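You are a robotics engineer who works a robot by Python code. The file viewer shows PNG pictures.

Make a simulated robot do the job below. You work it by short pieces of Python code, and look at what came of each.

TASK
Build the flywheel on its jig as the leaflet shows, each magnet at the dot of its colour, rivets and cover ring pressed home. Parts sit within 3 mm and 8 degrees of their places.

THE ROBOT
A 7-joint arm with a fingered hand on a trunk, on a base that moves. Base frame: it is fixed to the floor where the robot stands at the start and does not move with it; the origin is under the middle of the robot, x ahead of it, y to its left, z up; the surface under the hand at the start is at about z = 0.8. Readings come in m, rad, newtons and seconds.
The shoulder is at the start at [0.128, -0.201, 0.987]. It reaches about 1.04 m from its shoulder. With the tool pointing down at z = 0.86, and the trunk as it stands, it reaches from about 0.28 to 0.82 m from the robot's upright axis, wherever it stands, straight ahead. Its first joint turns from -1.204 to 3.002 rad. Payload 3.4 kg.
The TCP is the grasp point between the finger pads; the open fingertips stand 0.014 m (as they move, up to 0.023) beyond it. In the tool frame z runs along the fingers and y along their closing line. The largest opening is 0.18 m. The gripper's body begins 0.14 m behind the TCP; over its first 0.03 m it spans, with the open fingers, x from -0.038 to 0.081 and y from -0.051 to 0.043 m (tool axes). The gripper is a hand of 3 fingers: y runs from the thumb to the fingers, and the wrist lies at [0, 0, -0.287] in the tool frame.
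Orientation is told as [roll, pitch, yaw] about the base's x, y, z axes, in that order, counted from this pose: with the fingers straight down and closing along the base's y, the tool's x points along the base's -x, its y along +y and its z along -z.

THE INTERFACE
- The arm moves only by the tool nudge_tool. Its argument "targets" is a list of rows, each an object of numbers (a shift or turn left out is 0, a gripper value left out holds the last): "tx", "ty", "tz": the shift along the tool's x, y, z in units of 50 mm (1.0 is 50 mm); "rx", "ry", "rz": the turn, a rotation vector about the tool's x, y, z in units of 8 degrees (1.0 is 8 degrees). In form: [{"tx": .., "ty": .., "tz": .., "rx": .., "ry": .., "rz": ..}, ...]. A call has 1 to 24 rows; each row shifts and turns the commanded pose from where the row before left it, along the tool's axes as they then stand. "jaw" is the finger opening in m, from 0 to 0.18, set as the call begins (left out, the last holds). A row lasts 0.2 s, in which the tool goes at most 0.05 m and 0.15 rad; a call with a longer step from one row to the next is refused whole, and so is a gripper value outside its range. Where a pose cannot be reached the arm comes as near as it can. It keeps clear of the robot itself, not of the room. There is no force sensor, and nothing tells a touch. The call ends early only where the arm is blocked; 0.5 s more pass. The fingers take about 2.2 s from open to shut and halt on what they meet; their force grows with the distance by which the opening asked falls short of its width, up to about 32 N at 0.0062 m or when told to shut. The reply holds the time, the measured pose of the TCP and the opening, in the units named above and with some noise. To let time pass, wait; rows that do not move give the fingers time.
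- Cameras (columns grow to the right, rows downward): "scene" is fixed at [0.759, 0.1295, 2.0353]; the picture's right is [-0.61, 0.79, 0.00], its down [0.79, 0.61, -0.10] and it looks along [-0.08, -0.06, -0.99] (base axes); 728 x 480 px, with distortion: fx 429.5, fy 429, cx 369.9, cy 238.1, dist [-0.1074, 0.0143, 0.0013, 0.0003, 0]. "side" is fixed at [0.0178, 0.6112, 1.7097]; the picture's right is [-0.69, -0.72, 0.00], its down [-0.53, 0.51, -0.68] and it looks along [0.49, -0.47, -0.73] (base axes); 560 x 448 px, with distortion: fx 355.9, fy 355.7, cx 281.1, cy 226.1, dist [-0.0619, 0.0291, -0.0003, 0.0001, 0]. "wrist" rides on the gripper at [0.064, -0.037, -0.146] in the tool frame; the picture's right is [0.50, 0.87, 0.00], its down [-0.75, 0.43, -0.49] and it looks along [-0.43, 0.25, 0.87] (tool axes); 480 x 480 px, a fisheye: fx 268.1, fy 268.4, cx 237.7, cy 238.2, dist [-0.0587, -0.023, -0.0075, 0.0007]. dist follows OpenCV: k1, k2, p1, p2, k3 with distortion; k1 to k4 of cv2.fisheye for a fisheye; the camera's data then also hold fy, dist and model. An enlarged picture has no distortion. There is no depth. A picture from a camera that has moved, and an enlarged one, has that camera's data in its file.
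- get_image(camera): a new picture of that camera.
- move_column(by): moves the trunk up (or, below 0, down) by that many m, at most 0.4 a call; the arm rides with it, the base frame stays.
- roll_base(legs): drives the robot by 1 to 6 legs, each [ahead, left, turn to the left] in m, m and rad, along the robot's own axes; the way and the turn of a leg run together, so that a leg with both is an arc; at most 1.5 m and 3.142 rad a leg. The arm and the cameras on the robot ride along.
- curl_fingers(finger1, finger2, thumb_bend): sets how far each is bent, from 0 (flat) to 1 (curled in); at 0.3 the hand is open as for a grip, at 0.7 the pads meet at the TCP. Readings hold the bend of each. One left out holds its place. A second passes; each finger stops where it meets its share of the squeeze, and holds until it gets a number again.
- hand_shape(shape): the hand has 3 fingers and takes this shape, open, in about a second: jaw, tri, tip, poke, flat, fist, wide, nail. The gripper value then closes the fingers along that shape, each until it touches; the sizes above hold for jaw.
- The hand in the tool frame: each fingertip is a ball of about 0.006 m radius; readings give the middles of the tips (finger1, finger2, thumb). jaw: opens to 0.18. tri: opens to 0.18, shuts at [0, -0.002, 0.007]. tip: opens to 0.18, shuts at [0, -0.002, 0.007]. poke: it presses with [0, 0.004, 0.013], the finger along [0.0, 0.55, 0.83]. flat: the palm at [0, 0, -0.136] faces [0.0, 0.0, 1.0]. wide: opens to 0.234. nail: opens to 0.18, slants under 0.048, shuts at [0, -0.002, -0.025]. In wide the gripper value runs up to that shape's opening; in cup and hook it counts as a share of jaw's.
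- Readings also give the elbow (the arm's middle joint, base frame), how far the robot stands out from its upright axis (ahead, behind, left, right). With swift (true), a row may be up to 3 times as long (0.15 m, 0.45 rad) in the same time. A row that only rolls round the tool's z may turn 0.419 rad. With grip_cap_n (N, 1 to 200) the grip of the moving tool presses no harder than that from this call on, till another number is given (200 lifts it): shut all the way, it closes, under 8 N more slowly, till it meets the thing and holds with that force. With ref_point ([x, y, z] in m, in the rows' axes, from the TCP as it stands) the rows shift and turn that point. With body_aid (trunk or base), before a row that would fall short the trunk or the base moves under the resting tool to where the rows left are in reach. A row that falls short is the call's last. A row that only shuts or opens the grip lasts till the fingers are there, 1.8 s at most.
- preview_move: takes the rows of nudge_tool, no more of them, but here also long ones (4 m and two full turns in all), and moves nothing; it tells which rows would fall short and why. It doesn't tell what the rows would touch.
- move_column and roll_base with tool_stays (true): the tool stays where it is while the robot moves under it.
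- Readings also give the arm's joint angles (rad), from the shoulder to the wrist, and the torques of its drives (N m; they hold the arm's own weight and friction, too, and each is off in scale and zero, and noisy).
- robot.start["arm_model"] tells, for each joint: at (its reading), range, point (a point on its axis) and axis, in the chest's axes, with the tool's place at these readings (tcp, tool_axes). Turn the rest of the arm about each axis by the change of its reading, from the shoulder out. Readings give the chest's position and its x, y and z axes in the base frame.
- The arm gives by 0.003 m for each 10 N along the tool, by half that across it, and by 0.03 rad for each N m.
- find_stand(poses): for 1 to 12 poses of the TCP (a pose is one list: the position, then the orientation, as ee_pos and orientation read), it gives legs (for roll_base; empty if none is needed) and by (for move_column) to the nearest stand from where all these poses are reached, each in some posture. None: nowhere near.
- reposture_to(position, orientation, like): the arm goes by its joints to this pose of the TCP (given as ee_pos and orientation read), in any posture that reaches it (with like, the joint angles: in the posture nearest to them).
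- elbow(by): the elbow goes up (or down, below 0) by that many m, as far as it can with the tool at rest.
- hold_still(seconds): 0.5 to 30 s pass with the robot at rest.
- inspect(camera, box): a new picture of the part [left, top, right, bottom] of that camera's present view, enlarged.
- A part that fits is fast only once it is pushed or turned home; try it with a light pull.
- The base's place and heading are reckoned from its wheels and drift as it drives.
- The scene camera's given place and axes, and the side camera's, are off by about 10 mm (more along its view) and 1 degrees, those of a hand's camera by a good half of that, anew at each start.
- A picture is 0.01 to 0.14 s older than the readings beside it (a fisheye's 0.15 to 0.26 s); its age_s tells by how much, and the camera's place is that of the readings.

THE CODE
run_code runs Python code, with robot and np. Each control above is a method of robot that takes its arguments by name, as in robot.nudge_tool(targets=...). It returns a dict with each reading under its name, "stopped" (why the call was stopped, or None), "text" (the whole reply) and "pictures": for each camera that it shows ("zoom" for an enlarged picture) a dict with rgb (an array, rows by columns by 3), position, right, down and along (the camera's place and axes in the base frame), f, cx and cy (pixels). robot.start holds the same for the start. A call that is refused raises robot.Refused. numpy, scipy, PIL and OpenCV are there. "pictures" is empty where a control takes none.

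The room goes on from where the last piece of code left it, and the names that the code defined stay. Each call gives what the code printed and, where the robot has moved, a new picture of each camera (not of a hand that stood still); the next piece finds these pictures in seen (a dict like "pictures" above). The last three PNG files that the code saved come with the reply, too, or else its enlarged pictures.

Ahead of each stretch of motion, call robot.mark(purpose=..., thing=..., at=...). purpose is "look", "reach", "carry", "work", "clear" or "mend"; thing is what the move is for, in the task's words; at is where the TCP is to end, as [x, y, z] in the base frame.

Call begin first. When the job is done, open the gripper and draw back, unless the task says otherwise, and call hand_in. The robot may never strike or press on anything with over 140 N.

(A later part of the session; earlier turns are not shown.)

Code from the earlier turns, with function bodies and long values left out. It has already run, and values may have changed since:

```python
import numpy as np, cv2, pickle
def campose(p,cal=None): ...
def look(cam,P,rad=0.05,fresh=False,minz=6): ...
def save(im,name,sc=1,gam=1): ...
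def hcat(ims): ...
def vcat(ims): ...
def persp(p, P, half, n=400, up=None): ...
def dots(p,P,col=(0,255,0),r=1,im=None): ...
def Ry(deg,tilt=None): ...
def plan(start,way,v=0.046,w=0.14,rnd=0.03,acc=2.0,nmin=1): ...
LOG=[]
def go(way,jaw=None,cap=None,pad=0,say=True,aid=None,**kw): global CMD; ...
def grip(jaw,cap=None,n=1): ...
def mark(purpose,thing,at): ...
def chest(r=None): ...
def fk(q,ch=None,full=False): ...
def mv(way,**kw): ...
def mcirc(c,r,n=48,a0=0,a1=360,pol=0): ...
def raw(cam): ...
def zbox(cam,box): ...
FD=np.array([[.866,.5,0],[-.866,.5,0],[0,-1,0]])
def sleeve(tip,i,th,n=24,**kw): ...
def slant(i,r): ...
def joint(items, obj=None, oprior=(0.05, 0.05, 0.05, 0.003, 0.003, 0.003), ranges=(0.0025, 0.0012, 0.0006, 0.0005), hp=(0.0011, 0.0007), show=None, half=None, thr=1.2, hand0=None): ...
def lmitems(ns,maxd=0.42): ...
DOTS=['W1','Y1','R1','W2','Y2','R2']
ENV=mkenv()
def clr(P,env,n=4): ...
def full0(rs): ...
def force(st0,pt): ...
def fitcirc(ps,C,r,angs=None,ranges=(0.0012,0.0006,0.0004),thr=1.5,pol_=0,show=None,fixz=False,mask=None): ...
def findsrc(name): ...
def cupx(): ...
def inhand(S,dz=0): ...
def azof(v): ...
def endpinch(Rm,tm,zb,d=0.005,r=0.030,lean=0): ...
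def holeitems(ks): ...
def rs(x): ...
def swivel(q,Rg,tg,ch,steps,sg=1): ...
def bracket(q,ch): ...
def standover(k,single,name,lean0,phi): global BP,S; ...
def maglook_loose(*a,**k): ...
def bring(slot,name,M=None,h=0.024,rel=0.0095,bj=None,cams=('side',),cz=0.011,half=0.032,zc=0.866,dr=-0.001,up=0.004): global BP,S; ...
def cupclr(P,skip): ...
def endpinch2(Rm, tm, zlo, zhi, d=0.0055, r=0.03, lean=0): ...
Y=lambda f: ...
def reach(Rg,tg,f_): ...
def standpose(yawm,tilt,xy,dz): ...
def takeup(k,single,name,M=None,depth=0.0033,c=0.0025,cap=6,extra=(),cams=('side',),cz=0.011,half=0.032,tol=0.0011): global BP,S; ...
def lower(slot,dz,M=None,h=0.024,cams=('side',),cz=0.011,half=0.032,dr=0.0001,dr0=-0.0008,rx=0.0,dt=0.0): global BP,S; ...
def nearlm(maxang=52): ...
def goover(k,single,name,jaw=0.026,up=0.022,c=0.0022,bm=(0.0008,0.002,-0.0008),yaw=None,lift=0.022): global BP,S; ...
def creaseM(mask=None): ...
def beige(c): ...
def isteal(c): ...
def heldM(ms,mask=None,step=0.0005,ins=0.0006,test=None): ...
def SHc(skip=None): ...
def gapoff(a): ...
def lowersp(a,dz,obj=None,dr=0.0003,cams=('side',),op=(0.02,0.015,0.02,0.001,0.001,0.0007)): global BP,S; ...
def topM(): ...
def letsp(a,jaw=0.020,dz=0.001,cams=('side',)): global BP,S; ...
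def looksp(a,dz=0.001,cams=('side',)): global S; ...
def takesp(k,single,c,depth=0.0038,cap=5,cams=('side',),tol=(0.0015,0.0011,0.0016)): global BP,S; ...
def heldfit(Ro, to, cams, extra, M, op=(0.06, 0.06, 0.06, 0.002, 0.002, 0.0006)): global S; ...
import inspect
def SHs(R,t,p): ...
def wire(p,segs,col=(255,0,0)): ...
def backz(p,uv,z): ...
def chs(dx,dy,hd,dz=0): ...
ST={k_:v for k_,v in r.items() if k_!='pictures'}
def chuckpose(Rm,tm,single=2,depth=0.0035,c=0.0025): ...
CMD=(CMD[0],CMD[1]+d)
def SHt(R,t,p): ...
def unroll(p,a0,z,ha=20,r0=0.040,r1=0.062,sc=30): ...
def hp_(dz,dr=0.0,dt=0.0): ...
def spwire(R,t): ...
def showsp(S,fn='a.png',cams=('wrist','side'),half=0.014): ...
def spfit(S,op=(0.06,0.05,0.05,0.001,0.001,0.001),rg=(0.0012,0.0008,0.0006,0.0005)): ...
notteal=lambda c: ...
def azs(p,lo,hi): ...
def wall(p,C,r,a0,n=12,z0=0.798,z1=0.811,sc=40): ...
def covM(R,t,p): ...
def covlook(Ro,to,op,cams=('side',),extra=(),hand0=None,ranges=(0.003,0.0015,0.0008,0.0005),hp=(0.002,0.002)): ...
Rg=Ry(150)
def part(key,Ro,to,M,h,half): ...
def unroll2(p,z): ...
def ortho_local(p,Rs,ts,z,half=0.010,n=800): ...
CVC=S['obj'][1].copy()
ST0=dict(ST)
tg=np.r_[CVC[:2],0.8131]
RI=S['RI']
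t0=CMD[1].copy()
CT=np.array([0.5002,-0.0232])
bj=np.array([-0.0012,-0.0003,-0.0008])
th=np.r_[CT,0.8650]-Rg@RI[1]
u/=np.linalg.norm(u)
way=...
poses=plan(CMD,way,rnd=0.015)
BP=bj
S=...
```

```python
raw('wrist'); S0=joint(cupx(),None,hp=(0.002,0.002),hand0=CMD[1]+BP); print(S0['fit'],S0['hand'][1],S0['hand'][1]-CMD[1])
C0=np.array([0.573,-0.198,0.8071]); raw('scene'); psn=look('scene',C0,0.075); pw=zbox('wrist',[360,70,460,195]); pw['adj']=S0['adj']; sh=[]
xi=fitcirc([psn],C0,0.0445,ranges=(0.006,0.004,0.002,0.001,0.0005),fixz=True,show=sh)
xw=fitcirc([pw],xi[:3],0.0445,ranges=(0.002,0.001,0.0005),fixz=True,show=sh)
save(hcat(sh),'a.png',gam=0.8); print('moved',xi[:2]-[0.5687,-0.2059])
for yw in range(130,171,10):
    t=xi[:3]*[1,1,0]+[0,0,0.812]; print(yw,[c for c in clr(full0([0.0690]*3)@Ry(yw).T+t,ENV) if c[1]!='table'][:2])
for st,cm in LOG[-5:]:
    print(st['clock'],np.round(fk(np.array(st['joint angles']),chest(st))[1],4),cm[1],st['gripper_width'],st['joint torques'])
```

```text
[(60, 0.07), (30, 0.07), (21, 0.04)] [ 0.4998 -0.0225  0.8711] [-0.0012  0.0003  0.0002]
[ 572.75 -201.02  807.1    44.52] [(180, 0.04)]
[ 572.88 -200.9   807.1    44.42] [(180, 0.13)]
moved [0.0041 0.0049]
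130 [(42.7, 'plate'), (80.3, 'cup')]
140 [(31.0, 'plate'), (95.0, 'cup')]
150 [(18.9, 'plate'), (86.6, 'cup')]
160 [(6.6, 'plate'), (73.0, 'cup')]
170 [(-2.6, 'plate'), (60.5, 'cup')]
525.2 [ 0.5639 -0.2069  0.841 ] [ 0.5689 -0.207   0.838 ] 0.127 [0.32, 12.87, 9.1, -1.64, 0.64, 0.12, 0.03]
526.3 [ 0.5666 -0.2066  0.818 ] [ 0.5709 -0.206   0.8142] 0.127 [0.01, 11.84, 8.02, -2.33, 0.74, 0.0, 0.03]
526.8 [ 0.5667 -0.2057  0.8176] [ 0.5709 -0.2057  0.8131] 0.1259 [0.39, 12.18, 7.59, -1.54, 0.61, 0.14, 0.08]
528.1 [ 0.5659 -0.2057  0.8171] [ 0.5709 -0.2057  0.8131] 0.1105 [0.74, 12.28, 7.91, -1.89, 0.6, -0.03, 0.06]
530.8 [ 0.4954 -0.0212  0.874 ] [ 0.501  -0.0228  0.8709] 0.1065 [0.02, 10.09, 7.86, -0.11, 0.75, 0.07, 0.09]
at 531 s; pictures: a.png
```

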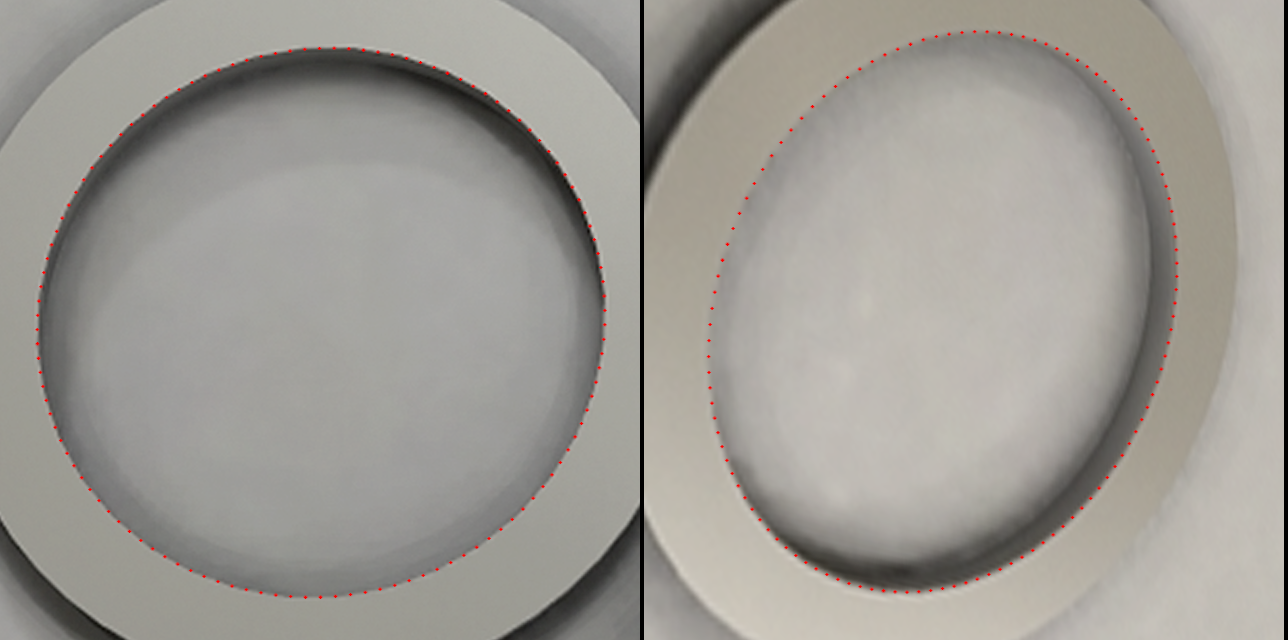

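```python
CVC=np.array([0.5728,-0.2010,0.8071]); BP=np.array([-0.0019,-0.0004,-0.001]); tg=np.r_[CVC[:2],0.8112]
mark('mend','cover ring',tg)
t0=CMD[1].copy(); tc=np.r_[(tg-BP)[:2],0.8088]; u=(tc-t0)*[1,1,0]; u/=np.linalg.norm(u)
way=[(t0+[0,0,0.016]+0.006*u,Rg),(np.r_[(t0+0.05*u)[:2],0.892],Rg),(np.r_[(tc-0.05*u)[:2],0.888],Rg),(tc+[0,0,0.048]-0.006*u,Rg),(tc+[0,0,0.018],Rg,0.5),(tc,Rg,0.15)]
poses=plan(CMD,way,rnd=0.02,acc=1.5)
print([(i,clr(full0([0.069]*3)@R.T+t-[0,0,0.004],{k_:v for k_,v in ENV.items() if k_!='table'})[0]) for i,(R,t) in enumerate(poses)])
go(way,jaw=0.126,pad=3,rnd=0.02,acc=1.5)
S=covlook(np.eye(3),CVC,(0.001,0.001,1e-5,0.0003,0.0003,0.0001),cams=(),extra=lambda:nearlm(52),hand0=CMD[1]+BP+[0,0,0.003]); print(force(ST0,np.array([0,0,0.007])),fk(np.array(ST['joint angles']))[1])
```

```text
[(0, (10.6, 'cup')), (1, (14.3, 'cup')), (2, (18.4, 'cup')), (3, (44.6, 'cup')), (4, (40.8, 'plate')), (5, (28.0, 'plate')), (6, (20.6, 'plate')), (7, (20.4, 'plate')), (8, (20.4, 'plate')), (9, (20.4, 'plate'))]
t=533.7 pos [ 0.5748 -0.2028  0.813 ] yaw 150.06 | err mm [ 0.1 -2.2  4.2] mrad [-4.3  2.5  1. ] w 0.1248 stop None
   q [1.066, 1.874, -1.632, 1.326, -1.248, 1.051, -1.328] tips [[59.7, 34.8, 7.1], [-60.3, 35.0, 8.0], [-0.6, -69.3, 6.2]] bend [0.42, 0.42, 0.42]
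[(139, 0.02), (15, 0.04), (30, 0.03), (30, 0.05)] [-0.  -1.5 -2.8 -1.7  1.5 -1.3] sd [0.97 0.96 0.01 0.12 0.12 0.09]
cover [ 0.5728 -0.201   0.8071] yaw -0.00 tilt(x,y) 0.00 0.00 | hand [ 0.5729 -0.2017  0.8117] yaw 149.87 tilt(x,y) 0.02 0.28 bias [-0.0018 -0.0011  0.0029] in tool [-0.0005 -0.0006  0.0046]
['r 69.8 h -2.2', 'r 69.6 h -3.4', 'r 68.7 h -1.9']
(array([-1.3786,  0.4955, 12.7166]), array([-1.1, -3.7, -4.3,  0.4, -0.4, -0. ,  0. ])) [ 0.5703 -0.2014  0.8166]
at 534 s; pictures: scene, wrist, side, a.png
```

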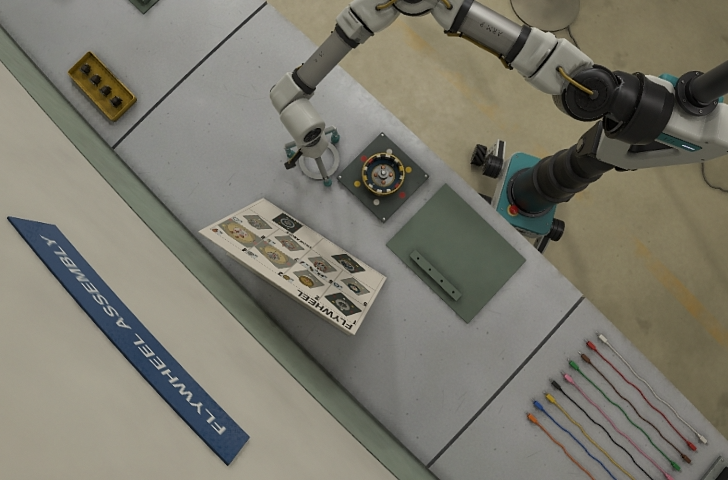

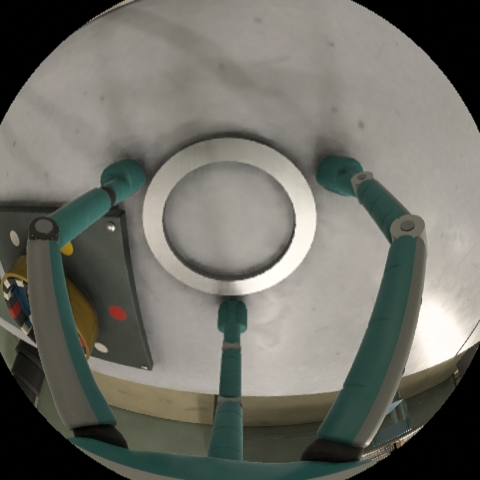

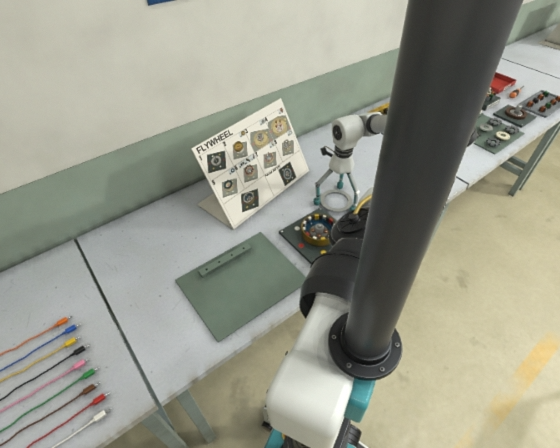

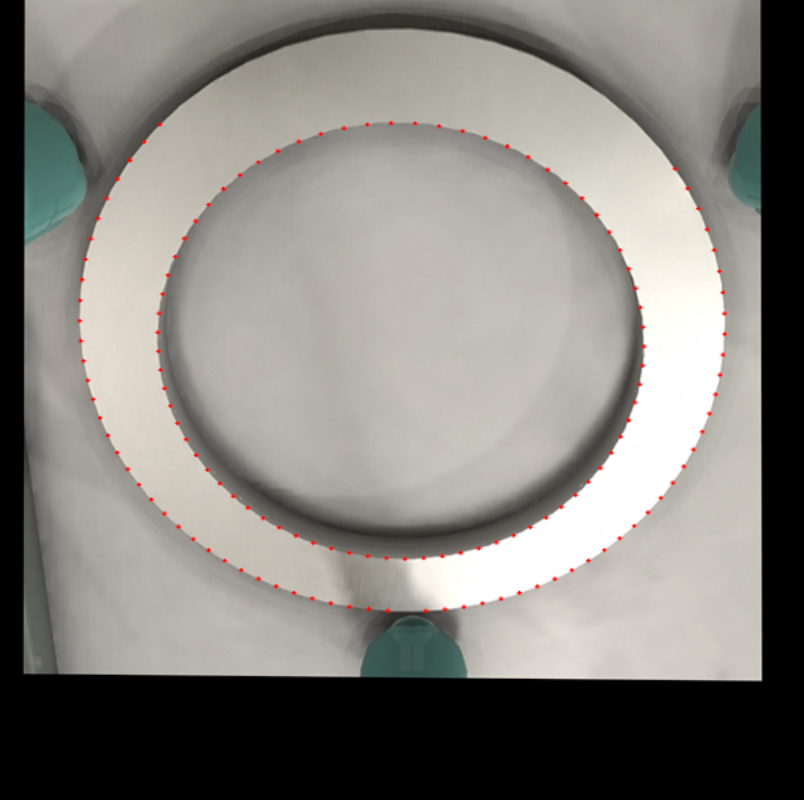

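```python
go([(CMD[1]+[0,0.0005,-0.002],CMD[0],0.1)],say=False)
grip(0.106,cap=16,n=4)
S=covlook(np.eye(3),CVC,(0.02,0.02,1e-5,0.001,0.001,0.001),cams=('scene',),extra=lambda:nearlm(52),hand0=np.array([0.5729,-0.2013,0.8113]),hp=(0.001,0.001)); print(force(ST0,np.array([0,0,0.007])),fk(np.array(ST['joint angles']))[1])
def tipviews(S,fn='b.png'):
    R,t=S['hand']; tp=np.array(ST['fingertips'])@R.T+t; ims=[]
    for c in ('wrist','side','scene'):
        row=[]
        for x in tp:
            p=look(c,x,0.016)
            if c=='wrist': p['adj']=S['adj']
            q=persp(p,x,0.016,420,up=[0,0,1]); row.append(dots(q,x[None],(255,0,0),r=2))
        ims.append(hcat(row))
    save(vcat(ims),fn,gam=0.7)
tipviews(S)
```

```text
t=535.7 pos [ 0.5749 -0.2027  0.8129] yaw 149.94 | err mm [ 0.2 -2.6  6.1] mrad [-6.3 -1.  -1. ] w 0.1073 stop None
   q [1.066, 1.873, -1.635, 1.326, -1.248, 1.044, -1.328] tips [[53.0, 31.0, 7.1], [-55.1, 31.8, 5.2], [0.8, -58.6, 6.9]] bend [0.45, 0.44, 0.48]
[(133, 0.04), (79, 0.31), (30, 0.08), (30, 0.03), (30, 0.05)] [ 0.9 -1.4 -2.6 -1.5  1.6 -0.6] sd [3.65 3.83 0.01 0.1  0.09 0.18]
cover [ 0.5727 -0.2016  0.8074] yaw 0.00 tilt(x,y) 0.07 0.06 | hand [ 0.5734 -0.2013  0.8121] yaw 149.88 tilt(x,y) -0.19 0.33 bias [-0.0013 -0.0012  0.0053] in tool [-0.0005  0.0006  0.0047]
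['r 61.6 h -2.0', 'r 62.8 h -0.8', 'r 59.2 h -2.3']
(array([-1.5791,  0.2354, 16.0118]), array([-1.9, -4.9, -5. ,  0.8, -0.6, -0. ,  0.1])) [ 0.5702 -0.2006  0.8173]
at 536 s; pictures: scene, wrist, side, a.png, b.png
```

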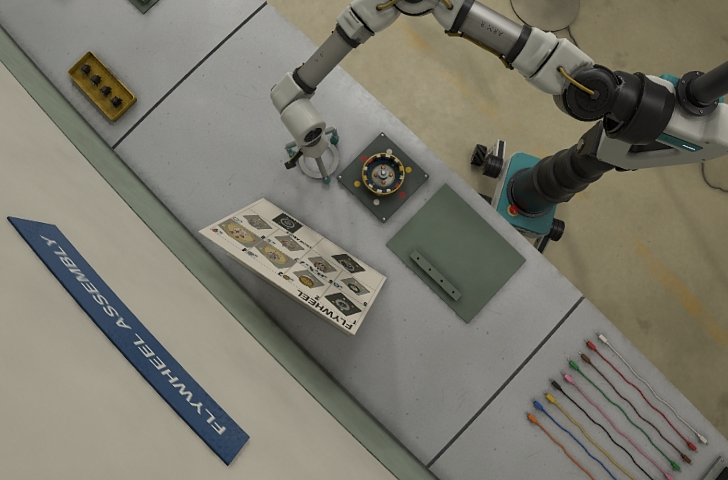

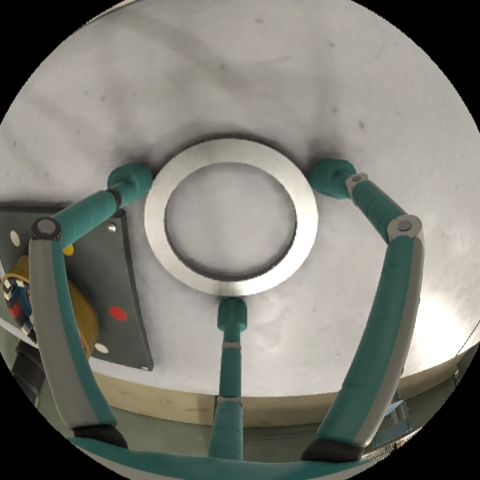

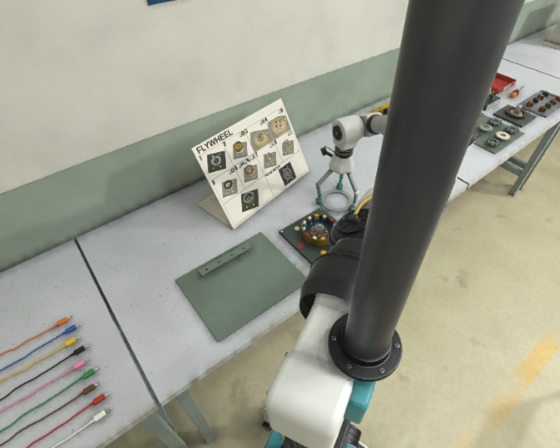

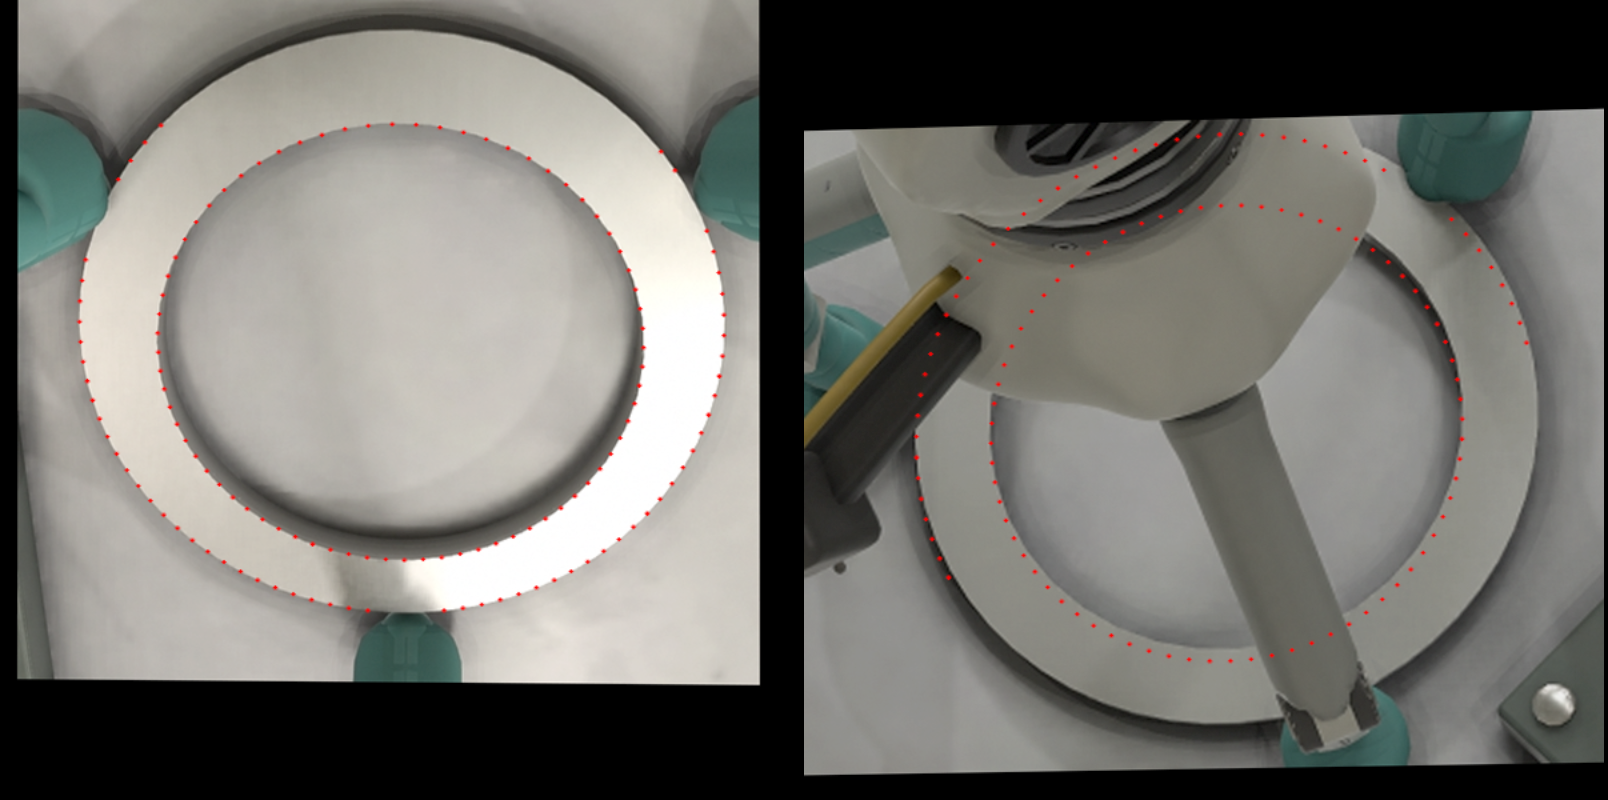

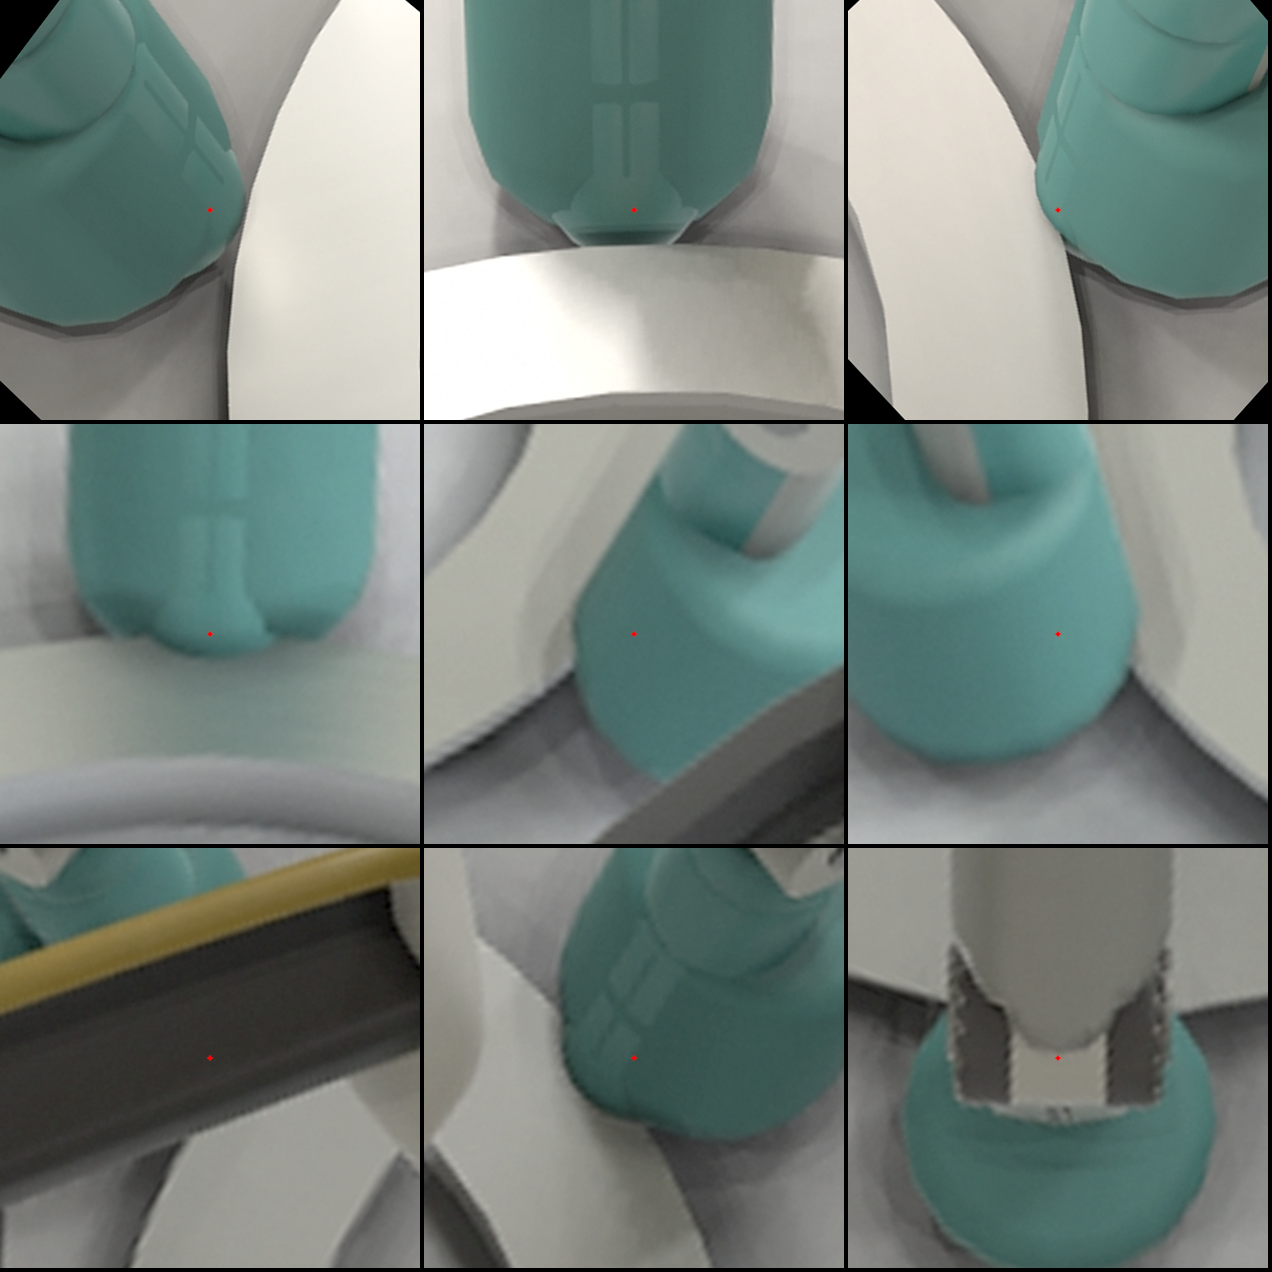

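```python
mark('carry','cover ring',np.r_[CT,0.8605])
BP=np.array([-0.0018,-0.0006,-0.0008])
go([(np.r_[CMD[1][:2],0.8135],CMD[0],0.05),(np.r_[CMD[1][:2],0.8205],CMD[0],0.08)],pad=3,rnd=0.001)
def covlook2(S,cams=()):
    raw('wrist'); ex=nearlm(52) if CMD[1][1]<-0.1 else lmitems(DOTS); S0=joint(ex,None,hp=(0.002,0.0015),hand0=CMD[1]+BP); R,t=S0['hand']; best=[]
    Ro,to=R@S['RI'][0],t+R@S['RI'][1]; p=look('wrist',to,0.068)
    for dz in (-0.008,-0.004,0,0.004):
        S1=joint([(p,covM,'obj',0.0002)]+ex,(Ro,to+[0,0,dz]),oprior=(0.06,0.06,1e-5,0.003,0.003,0.005),hp=(0.002,0.0015),hand0=t,ranges=(0.004,0.002,0.001,0.0005)); best.append((S1['fit'][0][0]*np.exp(-S1['fit'][0][1]/0.08),S1))
    S1=max(best,key=lambda x:x[0])[1]
    return covlook(*S1['obj'],(0.03,0.03,1e-5,0.001,0.001,0.002),cams=cams,extra=ex,hand0=S1['hand'][1],ranges=(0.001,0.0005))
S=covlook2(S); tipviews(S)
```

```text
t=537.5 pos [ 0.575  -0.2013  0.8212] yaw 150.11 | err mm [ 0.3 -1.2  0.7] mrad [-2.2  0.1  2. ] w 0.106 stop None
   q [1.063, 1.89, -1.613, 1.346, -1.255, 1.061, -1.321] tips [[51.2, 28.9, 7.8], [-50.4, 29.3, 8.2], [1.0, -59.3, 8.3]] bend [0.47, 0.47, 0.46]
[(70, 0.18), (30, 0.08), (30, 0.02), (30, 0.06)] [-2.  -0.6 -2.6 -2.3  0.6 -1.5] sd [5.92 6.57 0.01 0.19 0.15 0.32]
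cover [ 0.5715 -0.2     0.8113] yaw 0.05 tilt(x,y) 4.32 1.97 | hand [ 0.5726 -0.2011  0.8193] yaw 149.93 tilt(x,y) -0.07 0.24 bias [-0.0021 -0.001  -0.0012] in tool [-0.0015 -0.0004  0.008 ]
['r 60.3 h 1.0', 'r 57.0 h -4.6', 'r 58.9 h 3.6']
at 538 s; pictures: scene, wrist, side, a.png, b.png
```

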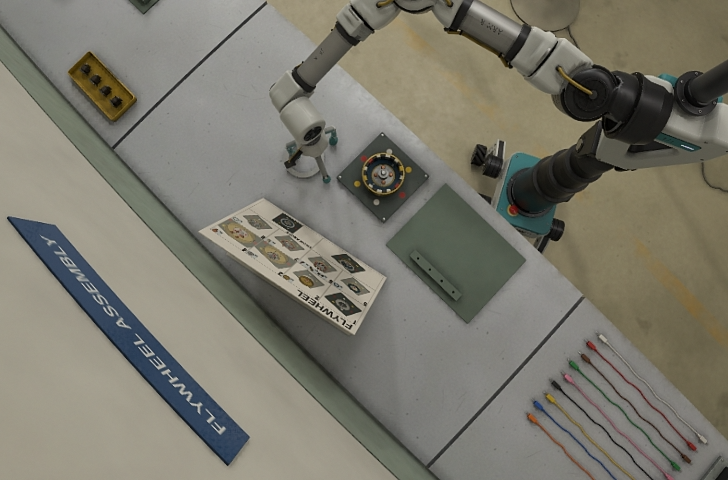

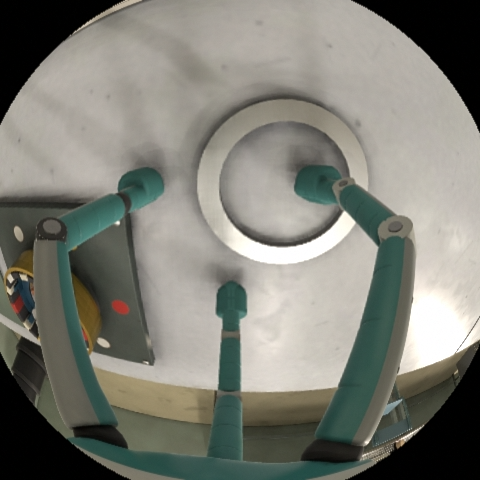

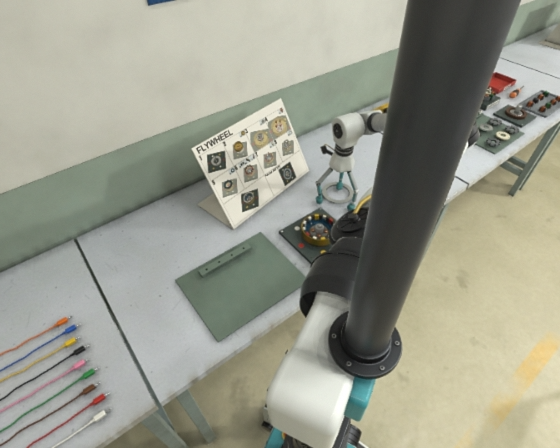

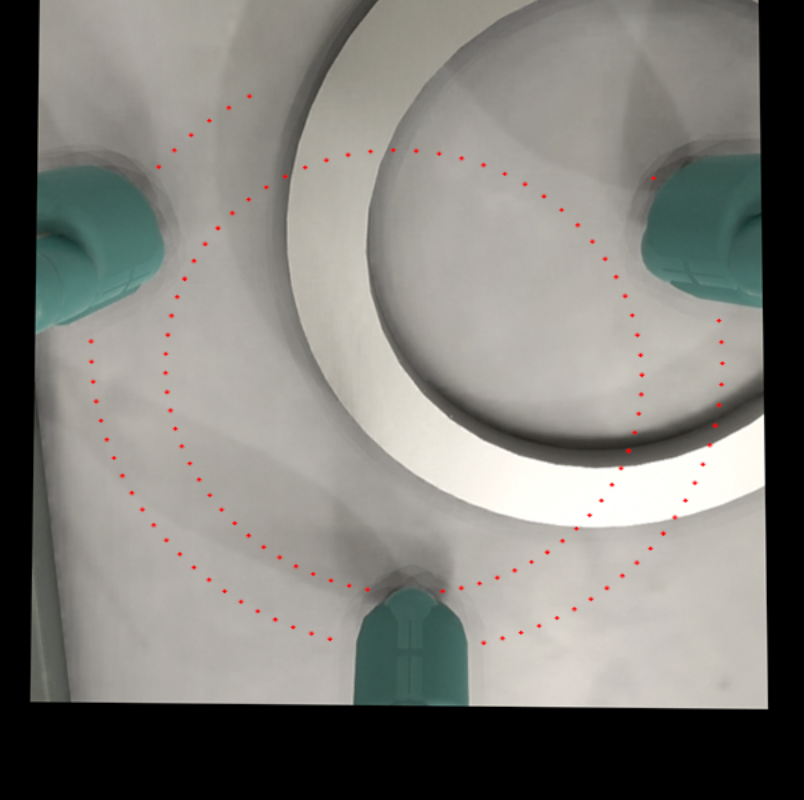

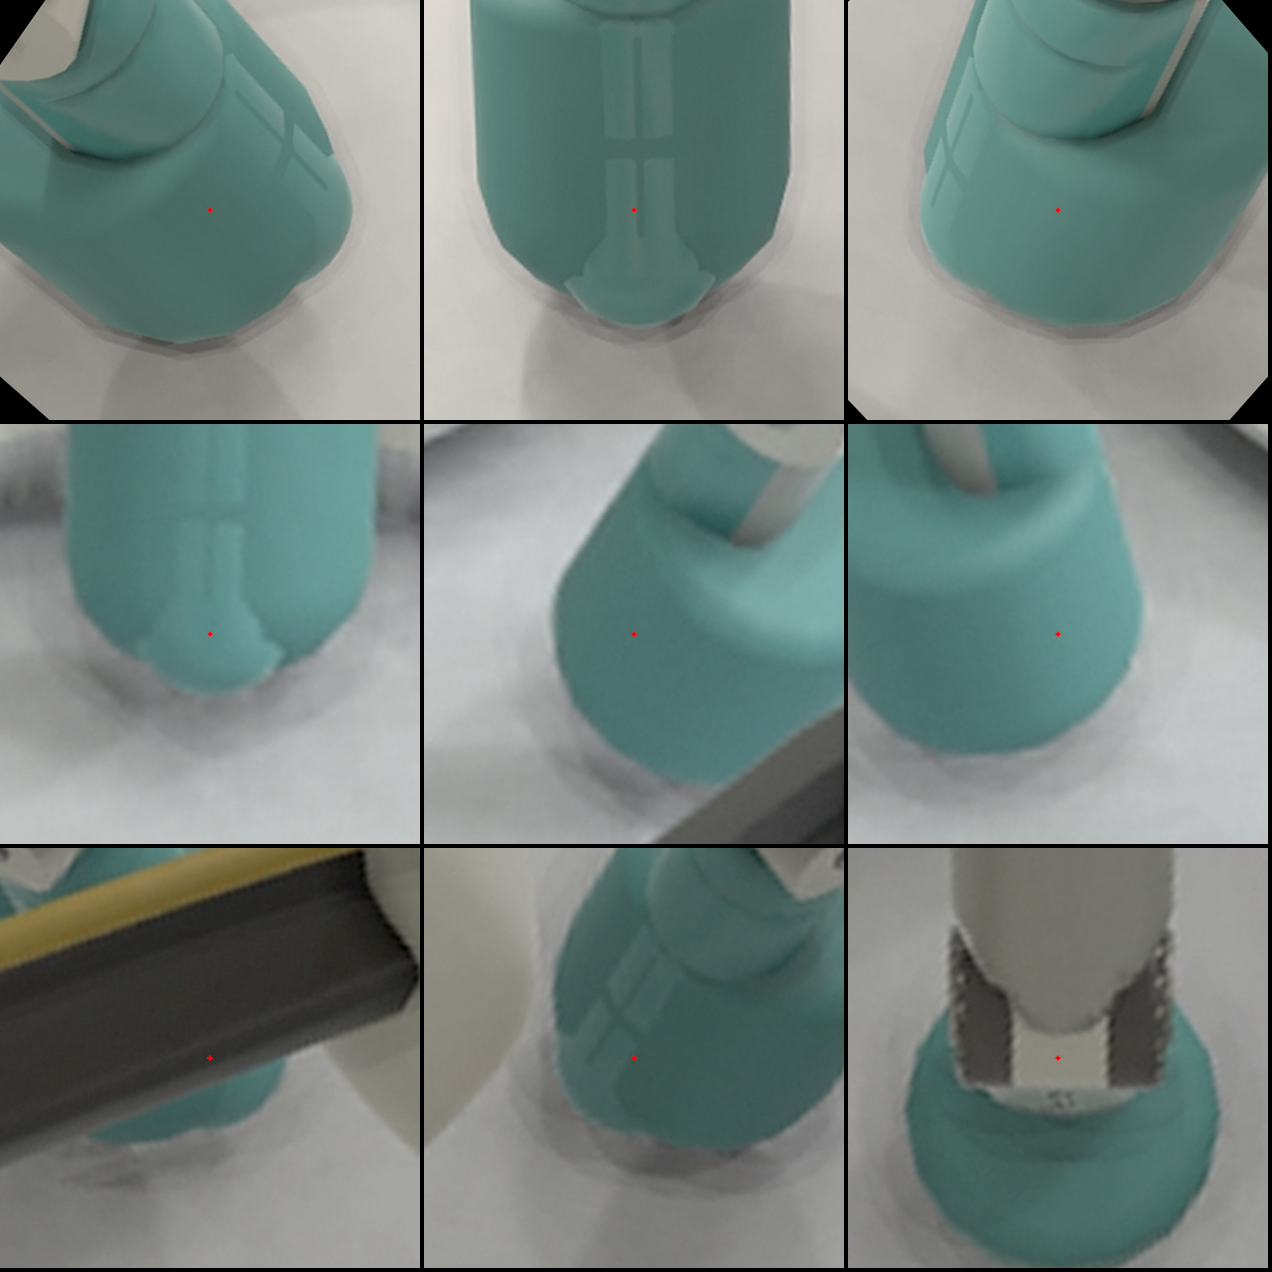

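```python
from collections import Counter
print(Counter(st['shape'] for st,cm in LOG))
for st,cm in LOG:
    if st['shape']=='nail': print(st['clock'],st['ee_pos'],st['gripper_width'],np.round(np.array(st['fingertips'])*1000,1).tolist())
import subprocess
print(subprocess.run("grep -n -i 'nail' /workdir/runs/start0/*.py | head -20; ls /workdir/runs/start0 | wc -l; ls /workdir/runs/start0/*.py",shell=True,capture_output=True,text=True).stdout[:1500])
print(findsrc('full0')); 
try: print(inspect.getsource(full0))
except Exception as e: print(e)
```

```text
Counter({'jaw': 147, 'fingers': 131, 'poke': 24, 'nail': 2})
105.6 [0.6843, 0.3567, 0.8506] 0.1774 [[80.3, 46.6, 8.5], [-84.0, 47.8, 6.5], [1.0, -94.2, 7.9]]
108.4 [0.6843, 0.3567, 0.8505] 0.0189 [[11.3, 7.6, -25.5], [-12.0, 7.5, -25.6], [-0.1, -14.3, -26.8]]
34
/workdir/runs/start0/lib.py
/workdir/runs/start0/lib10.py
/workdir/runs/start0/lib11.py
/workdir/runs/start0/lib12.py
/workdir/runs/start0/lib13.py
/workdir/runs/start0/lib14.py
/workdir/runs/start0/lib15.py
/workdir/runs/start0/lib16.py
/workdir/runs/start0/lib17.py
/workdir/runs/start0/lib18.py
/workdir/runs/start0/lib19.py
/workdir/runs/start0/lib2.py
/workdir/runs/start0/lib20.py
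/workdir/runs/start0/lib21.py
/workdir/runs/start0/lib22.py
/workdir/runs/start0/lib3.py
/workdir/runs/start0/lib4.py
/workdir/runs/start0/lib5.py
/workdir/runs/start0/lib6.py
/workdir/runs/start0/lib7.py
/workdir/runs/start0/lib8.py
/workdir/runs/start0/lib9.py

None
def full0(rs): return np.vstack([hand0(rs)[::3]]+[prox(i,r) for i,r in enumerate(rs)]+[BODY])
at 538 s; pictures: none, as the robot has not moved
```

```python
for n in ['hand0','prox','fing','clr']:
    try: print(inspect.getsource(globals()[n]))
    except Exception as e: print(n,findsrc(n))
idx=[i for i,(st,cm) in enumerate(LOG) if st['shape']=='nail']
for i in range(idx[0]-2,idx[-1]+3): st=LOG[i][0]; print(st['clock'],st['shape'],st['ee_pos'],st['gripper_width'])
raw('side'); raw('scene'); raw('wrist'); R,t=S['hand']; tp=np.array(ST['fingertips'])@R.T+t; ims=[]
for x in tp:
    c=x+[0,0,0.018]; p=look('side',c,0.035); q=persp(p,c,0.035,640,up=[0,0,1]); ims.append(dots(q,x[None],(255,0,0),r=2))
save(hcat(ims),'a.png',gam=0.7)
print(subprocess.run("ls -t /workdir/runs/start0 | head -40",shell=True,capture_output=True,text=True).stdout[:600])
```

```text
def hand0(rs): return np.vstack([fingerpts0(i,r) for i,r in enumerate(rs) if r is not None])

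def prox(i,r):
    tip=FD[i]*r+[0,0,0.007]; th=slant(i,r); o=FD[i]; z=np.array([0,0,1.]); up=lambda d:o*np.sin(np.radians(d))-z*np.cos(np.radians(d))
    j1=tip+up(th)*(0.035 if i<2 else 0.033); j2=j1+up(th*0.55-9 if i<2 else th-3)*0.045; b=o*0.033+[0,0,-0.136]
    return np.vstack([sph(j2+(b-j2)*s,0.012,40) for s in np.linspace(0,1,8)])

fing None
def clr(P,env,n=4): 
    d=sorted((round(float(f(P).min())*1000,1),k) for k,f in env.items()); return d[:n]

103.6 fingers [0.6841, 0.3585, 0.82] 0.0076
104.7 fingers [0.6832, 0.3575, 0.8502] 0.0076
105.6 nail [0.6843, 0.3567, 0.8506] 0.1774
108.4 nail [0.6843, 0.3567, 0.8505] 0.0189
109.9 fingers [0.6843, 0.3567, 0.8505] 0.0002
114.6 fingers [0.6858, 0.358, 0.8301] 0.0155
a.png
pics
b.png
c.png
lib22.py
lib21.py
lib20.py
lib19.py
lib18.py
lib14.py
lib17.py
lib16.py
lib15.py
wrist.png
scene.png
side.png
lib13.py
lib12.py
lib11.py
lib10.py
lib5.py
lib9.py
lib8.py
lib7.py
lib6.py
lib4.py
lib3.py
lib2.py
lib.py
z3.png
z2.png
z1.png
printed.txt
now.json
at 538 s; pictures: a.png
```

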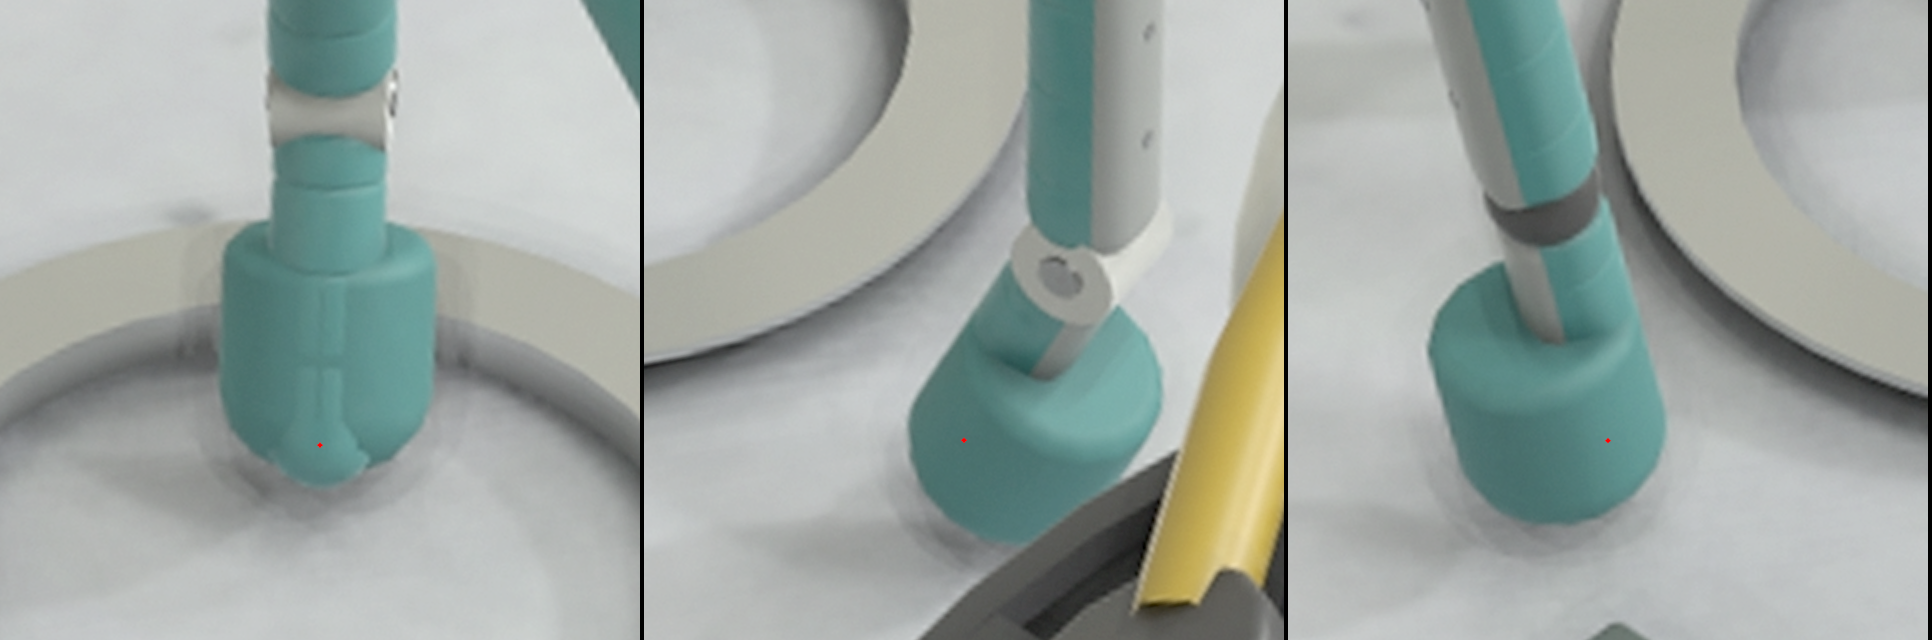

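```python
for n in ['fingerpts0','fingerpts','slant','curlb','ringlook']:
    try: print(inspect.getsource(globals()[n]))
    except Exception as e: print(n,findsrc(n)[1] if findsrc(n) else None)
for st,cm in LOG:
    if st['gripper_width']>0.06 and st['clock']<330: print(st['clock'],st['shape'],np.round(st['ee_pos'],4),np.round(cm[1][2],4),st['gripper_width'],np.round(np.hypot(*np.array(st['fingertips']).T[:2])*1000,0))
```

```text
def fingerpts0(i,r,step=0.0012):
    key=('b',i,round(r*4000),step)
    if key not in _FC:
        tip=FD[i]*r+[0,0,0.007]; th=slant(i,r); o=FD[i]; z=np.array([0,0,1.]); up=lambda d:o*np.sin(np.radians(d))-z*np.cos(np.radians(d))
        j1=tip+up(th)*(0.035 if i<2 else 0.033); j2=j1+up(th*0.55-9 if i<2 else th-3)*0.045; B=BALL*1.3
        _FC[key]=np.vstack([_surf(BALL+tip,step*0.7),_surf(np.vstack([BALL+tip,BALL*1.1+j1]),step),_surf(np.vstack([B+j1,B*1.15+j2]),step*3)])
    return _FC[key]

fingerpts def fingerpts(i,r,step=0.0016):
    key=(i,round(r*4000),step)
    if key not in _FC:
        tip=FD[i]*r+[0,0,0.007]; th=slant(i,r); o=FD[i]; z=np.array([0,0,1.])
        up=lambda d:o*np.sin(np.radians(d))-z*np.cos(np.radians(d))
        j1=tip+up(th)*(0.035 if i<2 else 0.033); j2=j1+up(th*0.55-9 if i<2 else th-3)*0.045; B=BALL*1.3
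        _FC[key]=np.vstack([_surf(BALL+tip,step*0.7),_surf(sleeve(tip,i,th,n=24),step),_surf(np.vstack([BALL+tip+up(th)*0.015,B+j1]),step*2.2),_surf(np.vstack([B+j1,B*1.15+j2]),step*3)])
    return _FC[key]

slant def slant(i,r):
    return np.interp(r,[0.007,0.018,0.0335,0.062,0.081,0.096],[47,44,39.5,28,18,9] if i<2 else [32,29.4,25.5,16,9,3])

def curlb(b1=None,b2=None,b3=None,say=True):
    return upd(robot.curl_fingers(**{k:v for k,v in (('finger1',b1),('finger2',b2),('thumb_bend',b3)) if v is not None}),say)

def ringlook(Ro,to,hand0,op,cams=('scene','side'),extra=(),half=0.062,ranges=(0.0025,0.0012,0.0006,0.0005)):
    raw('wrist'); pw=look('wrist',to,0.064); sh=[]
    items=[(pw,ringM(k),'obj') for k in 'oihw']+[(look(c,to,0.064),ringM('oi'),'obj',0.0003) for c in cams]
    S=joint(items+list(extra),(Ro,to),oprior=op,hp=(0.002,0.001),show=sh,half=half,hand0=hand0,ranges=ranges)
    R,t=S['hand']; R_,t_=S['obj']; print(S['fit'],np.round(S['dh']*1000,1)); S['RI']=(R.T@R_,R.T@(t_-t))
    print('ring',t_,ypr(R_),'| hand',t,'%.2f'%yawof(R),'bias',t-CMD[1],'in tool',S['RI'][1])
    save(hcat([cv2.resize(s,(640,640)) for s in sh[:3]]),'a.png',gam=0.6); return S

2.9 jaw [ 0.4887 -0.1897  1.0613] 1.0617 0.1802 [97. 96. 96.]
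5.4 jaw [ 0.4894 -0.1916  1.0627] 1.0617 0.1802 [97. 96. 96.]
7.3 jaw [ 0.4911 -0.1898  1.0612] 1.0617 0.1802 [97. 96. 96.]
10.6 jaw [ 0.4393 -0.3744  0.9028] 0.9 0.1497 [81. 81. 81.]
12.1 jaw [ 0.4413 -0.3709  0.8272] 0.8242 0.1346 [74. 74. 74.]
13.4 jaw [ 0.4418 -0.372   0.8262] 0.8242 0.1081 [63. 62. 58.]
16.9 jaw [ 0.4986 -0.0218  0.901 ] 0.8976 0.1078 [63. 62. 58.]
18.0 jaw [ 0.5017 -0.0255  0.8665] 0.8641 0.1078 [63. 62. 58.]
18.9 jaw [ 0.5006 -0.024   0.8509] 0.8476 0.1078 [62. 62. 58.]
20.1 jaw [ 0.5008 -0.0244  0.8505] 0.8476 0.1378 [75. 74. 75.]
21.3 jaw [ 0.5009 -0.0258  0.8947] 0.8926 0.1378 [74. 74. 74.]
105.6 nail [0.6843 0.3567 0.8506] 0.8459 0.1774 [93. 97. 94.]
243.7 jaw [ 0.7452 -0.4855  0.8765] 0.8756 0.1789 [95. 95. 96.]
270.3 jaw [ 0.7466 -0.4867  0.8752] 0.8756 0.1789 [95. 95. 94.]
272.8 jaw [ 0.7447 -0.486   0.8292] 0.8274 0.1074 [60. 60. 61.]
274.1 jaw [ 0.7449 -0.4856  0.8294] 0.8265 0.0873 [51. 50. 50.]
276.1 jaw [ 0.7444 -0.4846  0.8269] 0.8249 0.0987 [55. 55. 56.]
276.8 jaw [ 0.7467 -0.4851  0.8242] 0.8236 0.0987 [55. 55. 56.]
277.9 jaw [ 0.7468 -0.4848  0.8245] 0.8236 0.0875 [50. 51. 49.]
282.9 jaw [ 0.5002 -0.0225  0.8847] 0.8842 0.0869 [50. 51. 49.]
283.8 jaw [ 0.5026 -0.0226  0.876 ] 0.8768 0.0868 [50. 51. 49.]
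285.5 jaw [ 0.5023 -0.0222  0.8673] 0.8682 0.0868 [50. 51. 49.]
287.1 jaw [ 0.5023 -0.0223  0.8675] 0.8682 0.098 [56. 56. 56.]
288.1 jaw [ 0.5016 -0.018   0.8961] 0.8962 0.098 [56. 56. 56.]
at 538 s; pictures: none, as the robot has not moved
```

```python
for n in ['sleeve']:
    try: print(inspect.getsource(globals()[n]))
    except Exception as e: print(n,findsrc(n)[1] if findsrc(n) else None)
for i in (0,2):
    for r in (0.007,0.018,0.0335,0.062,0.069,0.096):
        tip=FD[i]*r+[0,0,0.007]; P=sleeve(tip,i,slant(i,r),n=24); j=P[:,2].argmax()
        print(i,r,slant(i,r),'lowest sleeve z %.1f at outward %.1f'%(P[j,2]*1000,((P[j]-tip)@FD[i])*1000))
print(subprocess.run("ls /workdir/runs/start0/pics | head -30; ls /workdir/runs/start0/pics | wc -l",shell=True,capture_output=True,text=True).stdout[:500])
ims=[]
for j,x in enumerate(tp):
    for c in ('side','wrist'):
        cc=x+[0,0,0.004]; p=look(c,cc,0.02)
        if c=='wrist': p['adj']=S['adj']
        q=persp(p,cc,0.02,560,up=[0,0,1]); d=np.array(campose(p)[1])-x; d/=np.linalg.norm(d); u1=np.cross(d,[0,0,1]); u1/=np.linalg.norm(u1); u2=np.cross(d,u1); a=np.linspace(0,2*np.pi,40)[:,None]
        ims.append(dots(q,np.vstack([x[None],x+0.006*(np.cos(a)*u1+np.sin(a)*u2)]),(255,0,0),r=1))
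save(vcat([hcat(ims[0::2]),hcat(ims[1::2])]),'a.png',gam=0.7)
```

```text
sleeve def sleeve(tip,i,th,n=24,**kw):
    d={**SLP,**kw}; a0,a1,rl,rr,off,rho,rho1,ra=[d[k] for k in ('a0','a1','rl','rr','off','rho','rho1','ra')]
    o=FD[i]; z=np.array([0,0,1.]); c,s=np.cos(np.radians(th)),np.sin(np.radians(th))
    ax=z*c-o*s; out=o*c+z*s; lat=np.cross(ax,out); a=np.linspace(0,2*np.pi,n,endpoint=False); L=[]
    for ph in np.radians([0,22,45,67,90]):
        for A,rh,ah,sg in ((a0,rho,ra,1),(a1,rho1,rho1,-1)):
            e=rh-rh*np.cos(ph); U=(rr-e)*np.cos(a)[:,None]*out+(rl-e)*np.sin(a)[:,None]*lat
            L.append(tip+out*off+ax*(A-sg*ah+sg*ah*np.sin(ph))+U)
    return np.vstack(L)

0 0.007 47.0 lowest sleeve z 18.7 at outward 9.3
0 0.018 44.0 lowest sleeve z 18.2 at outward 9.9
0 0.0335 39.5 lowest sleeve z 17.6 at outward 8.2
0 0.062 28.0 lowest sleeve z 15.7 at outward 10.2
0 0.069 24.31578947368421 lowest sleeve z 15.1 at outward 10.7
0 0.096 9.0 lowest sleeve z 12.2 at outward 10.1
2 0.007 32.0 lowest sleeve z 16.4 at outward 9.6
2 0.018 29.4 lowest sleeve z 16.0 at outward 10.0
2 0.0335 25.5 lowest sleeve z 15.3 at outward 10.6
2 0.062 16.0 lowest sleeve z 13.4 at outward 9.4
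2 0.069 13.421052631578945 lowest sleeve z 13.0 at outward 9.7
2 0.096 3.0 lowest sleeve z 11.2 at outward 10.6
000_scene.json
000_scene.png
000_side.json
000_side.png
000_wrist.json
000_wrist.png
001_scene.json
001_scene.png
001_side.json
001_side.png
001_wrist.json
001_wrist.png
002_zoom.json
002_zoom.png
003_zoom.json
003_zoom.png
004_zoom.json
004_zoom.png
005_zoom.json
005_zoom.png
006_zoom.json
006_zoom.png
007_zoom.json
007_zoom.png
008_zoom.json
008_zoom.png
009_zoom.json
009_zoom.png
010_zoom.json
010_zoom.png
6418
at 538 s; pictures: a.png
```

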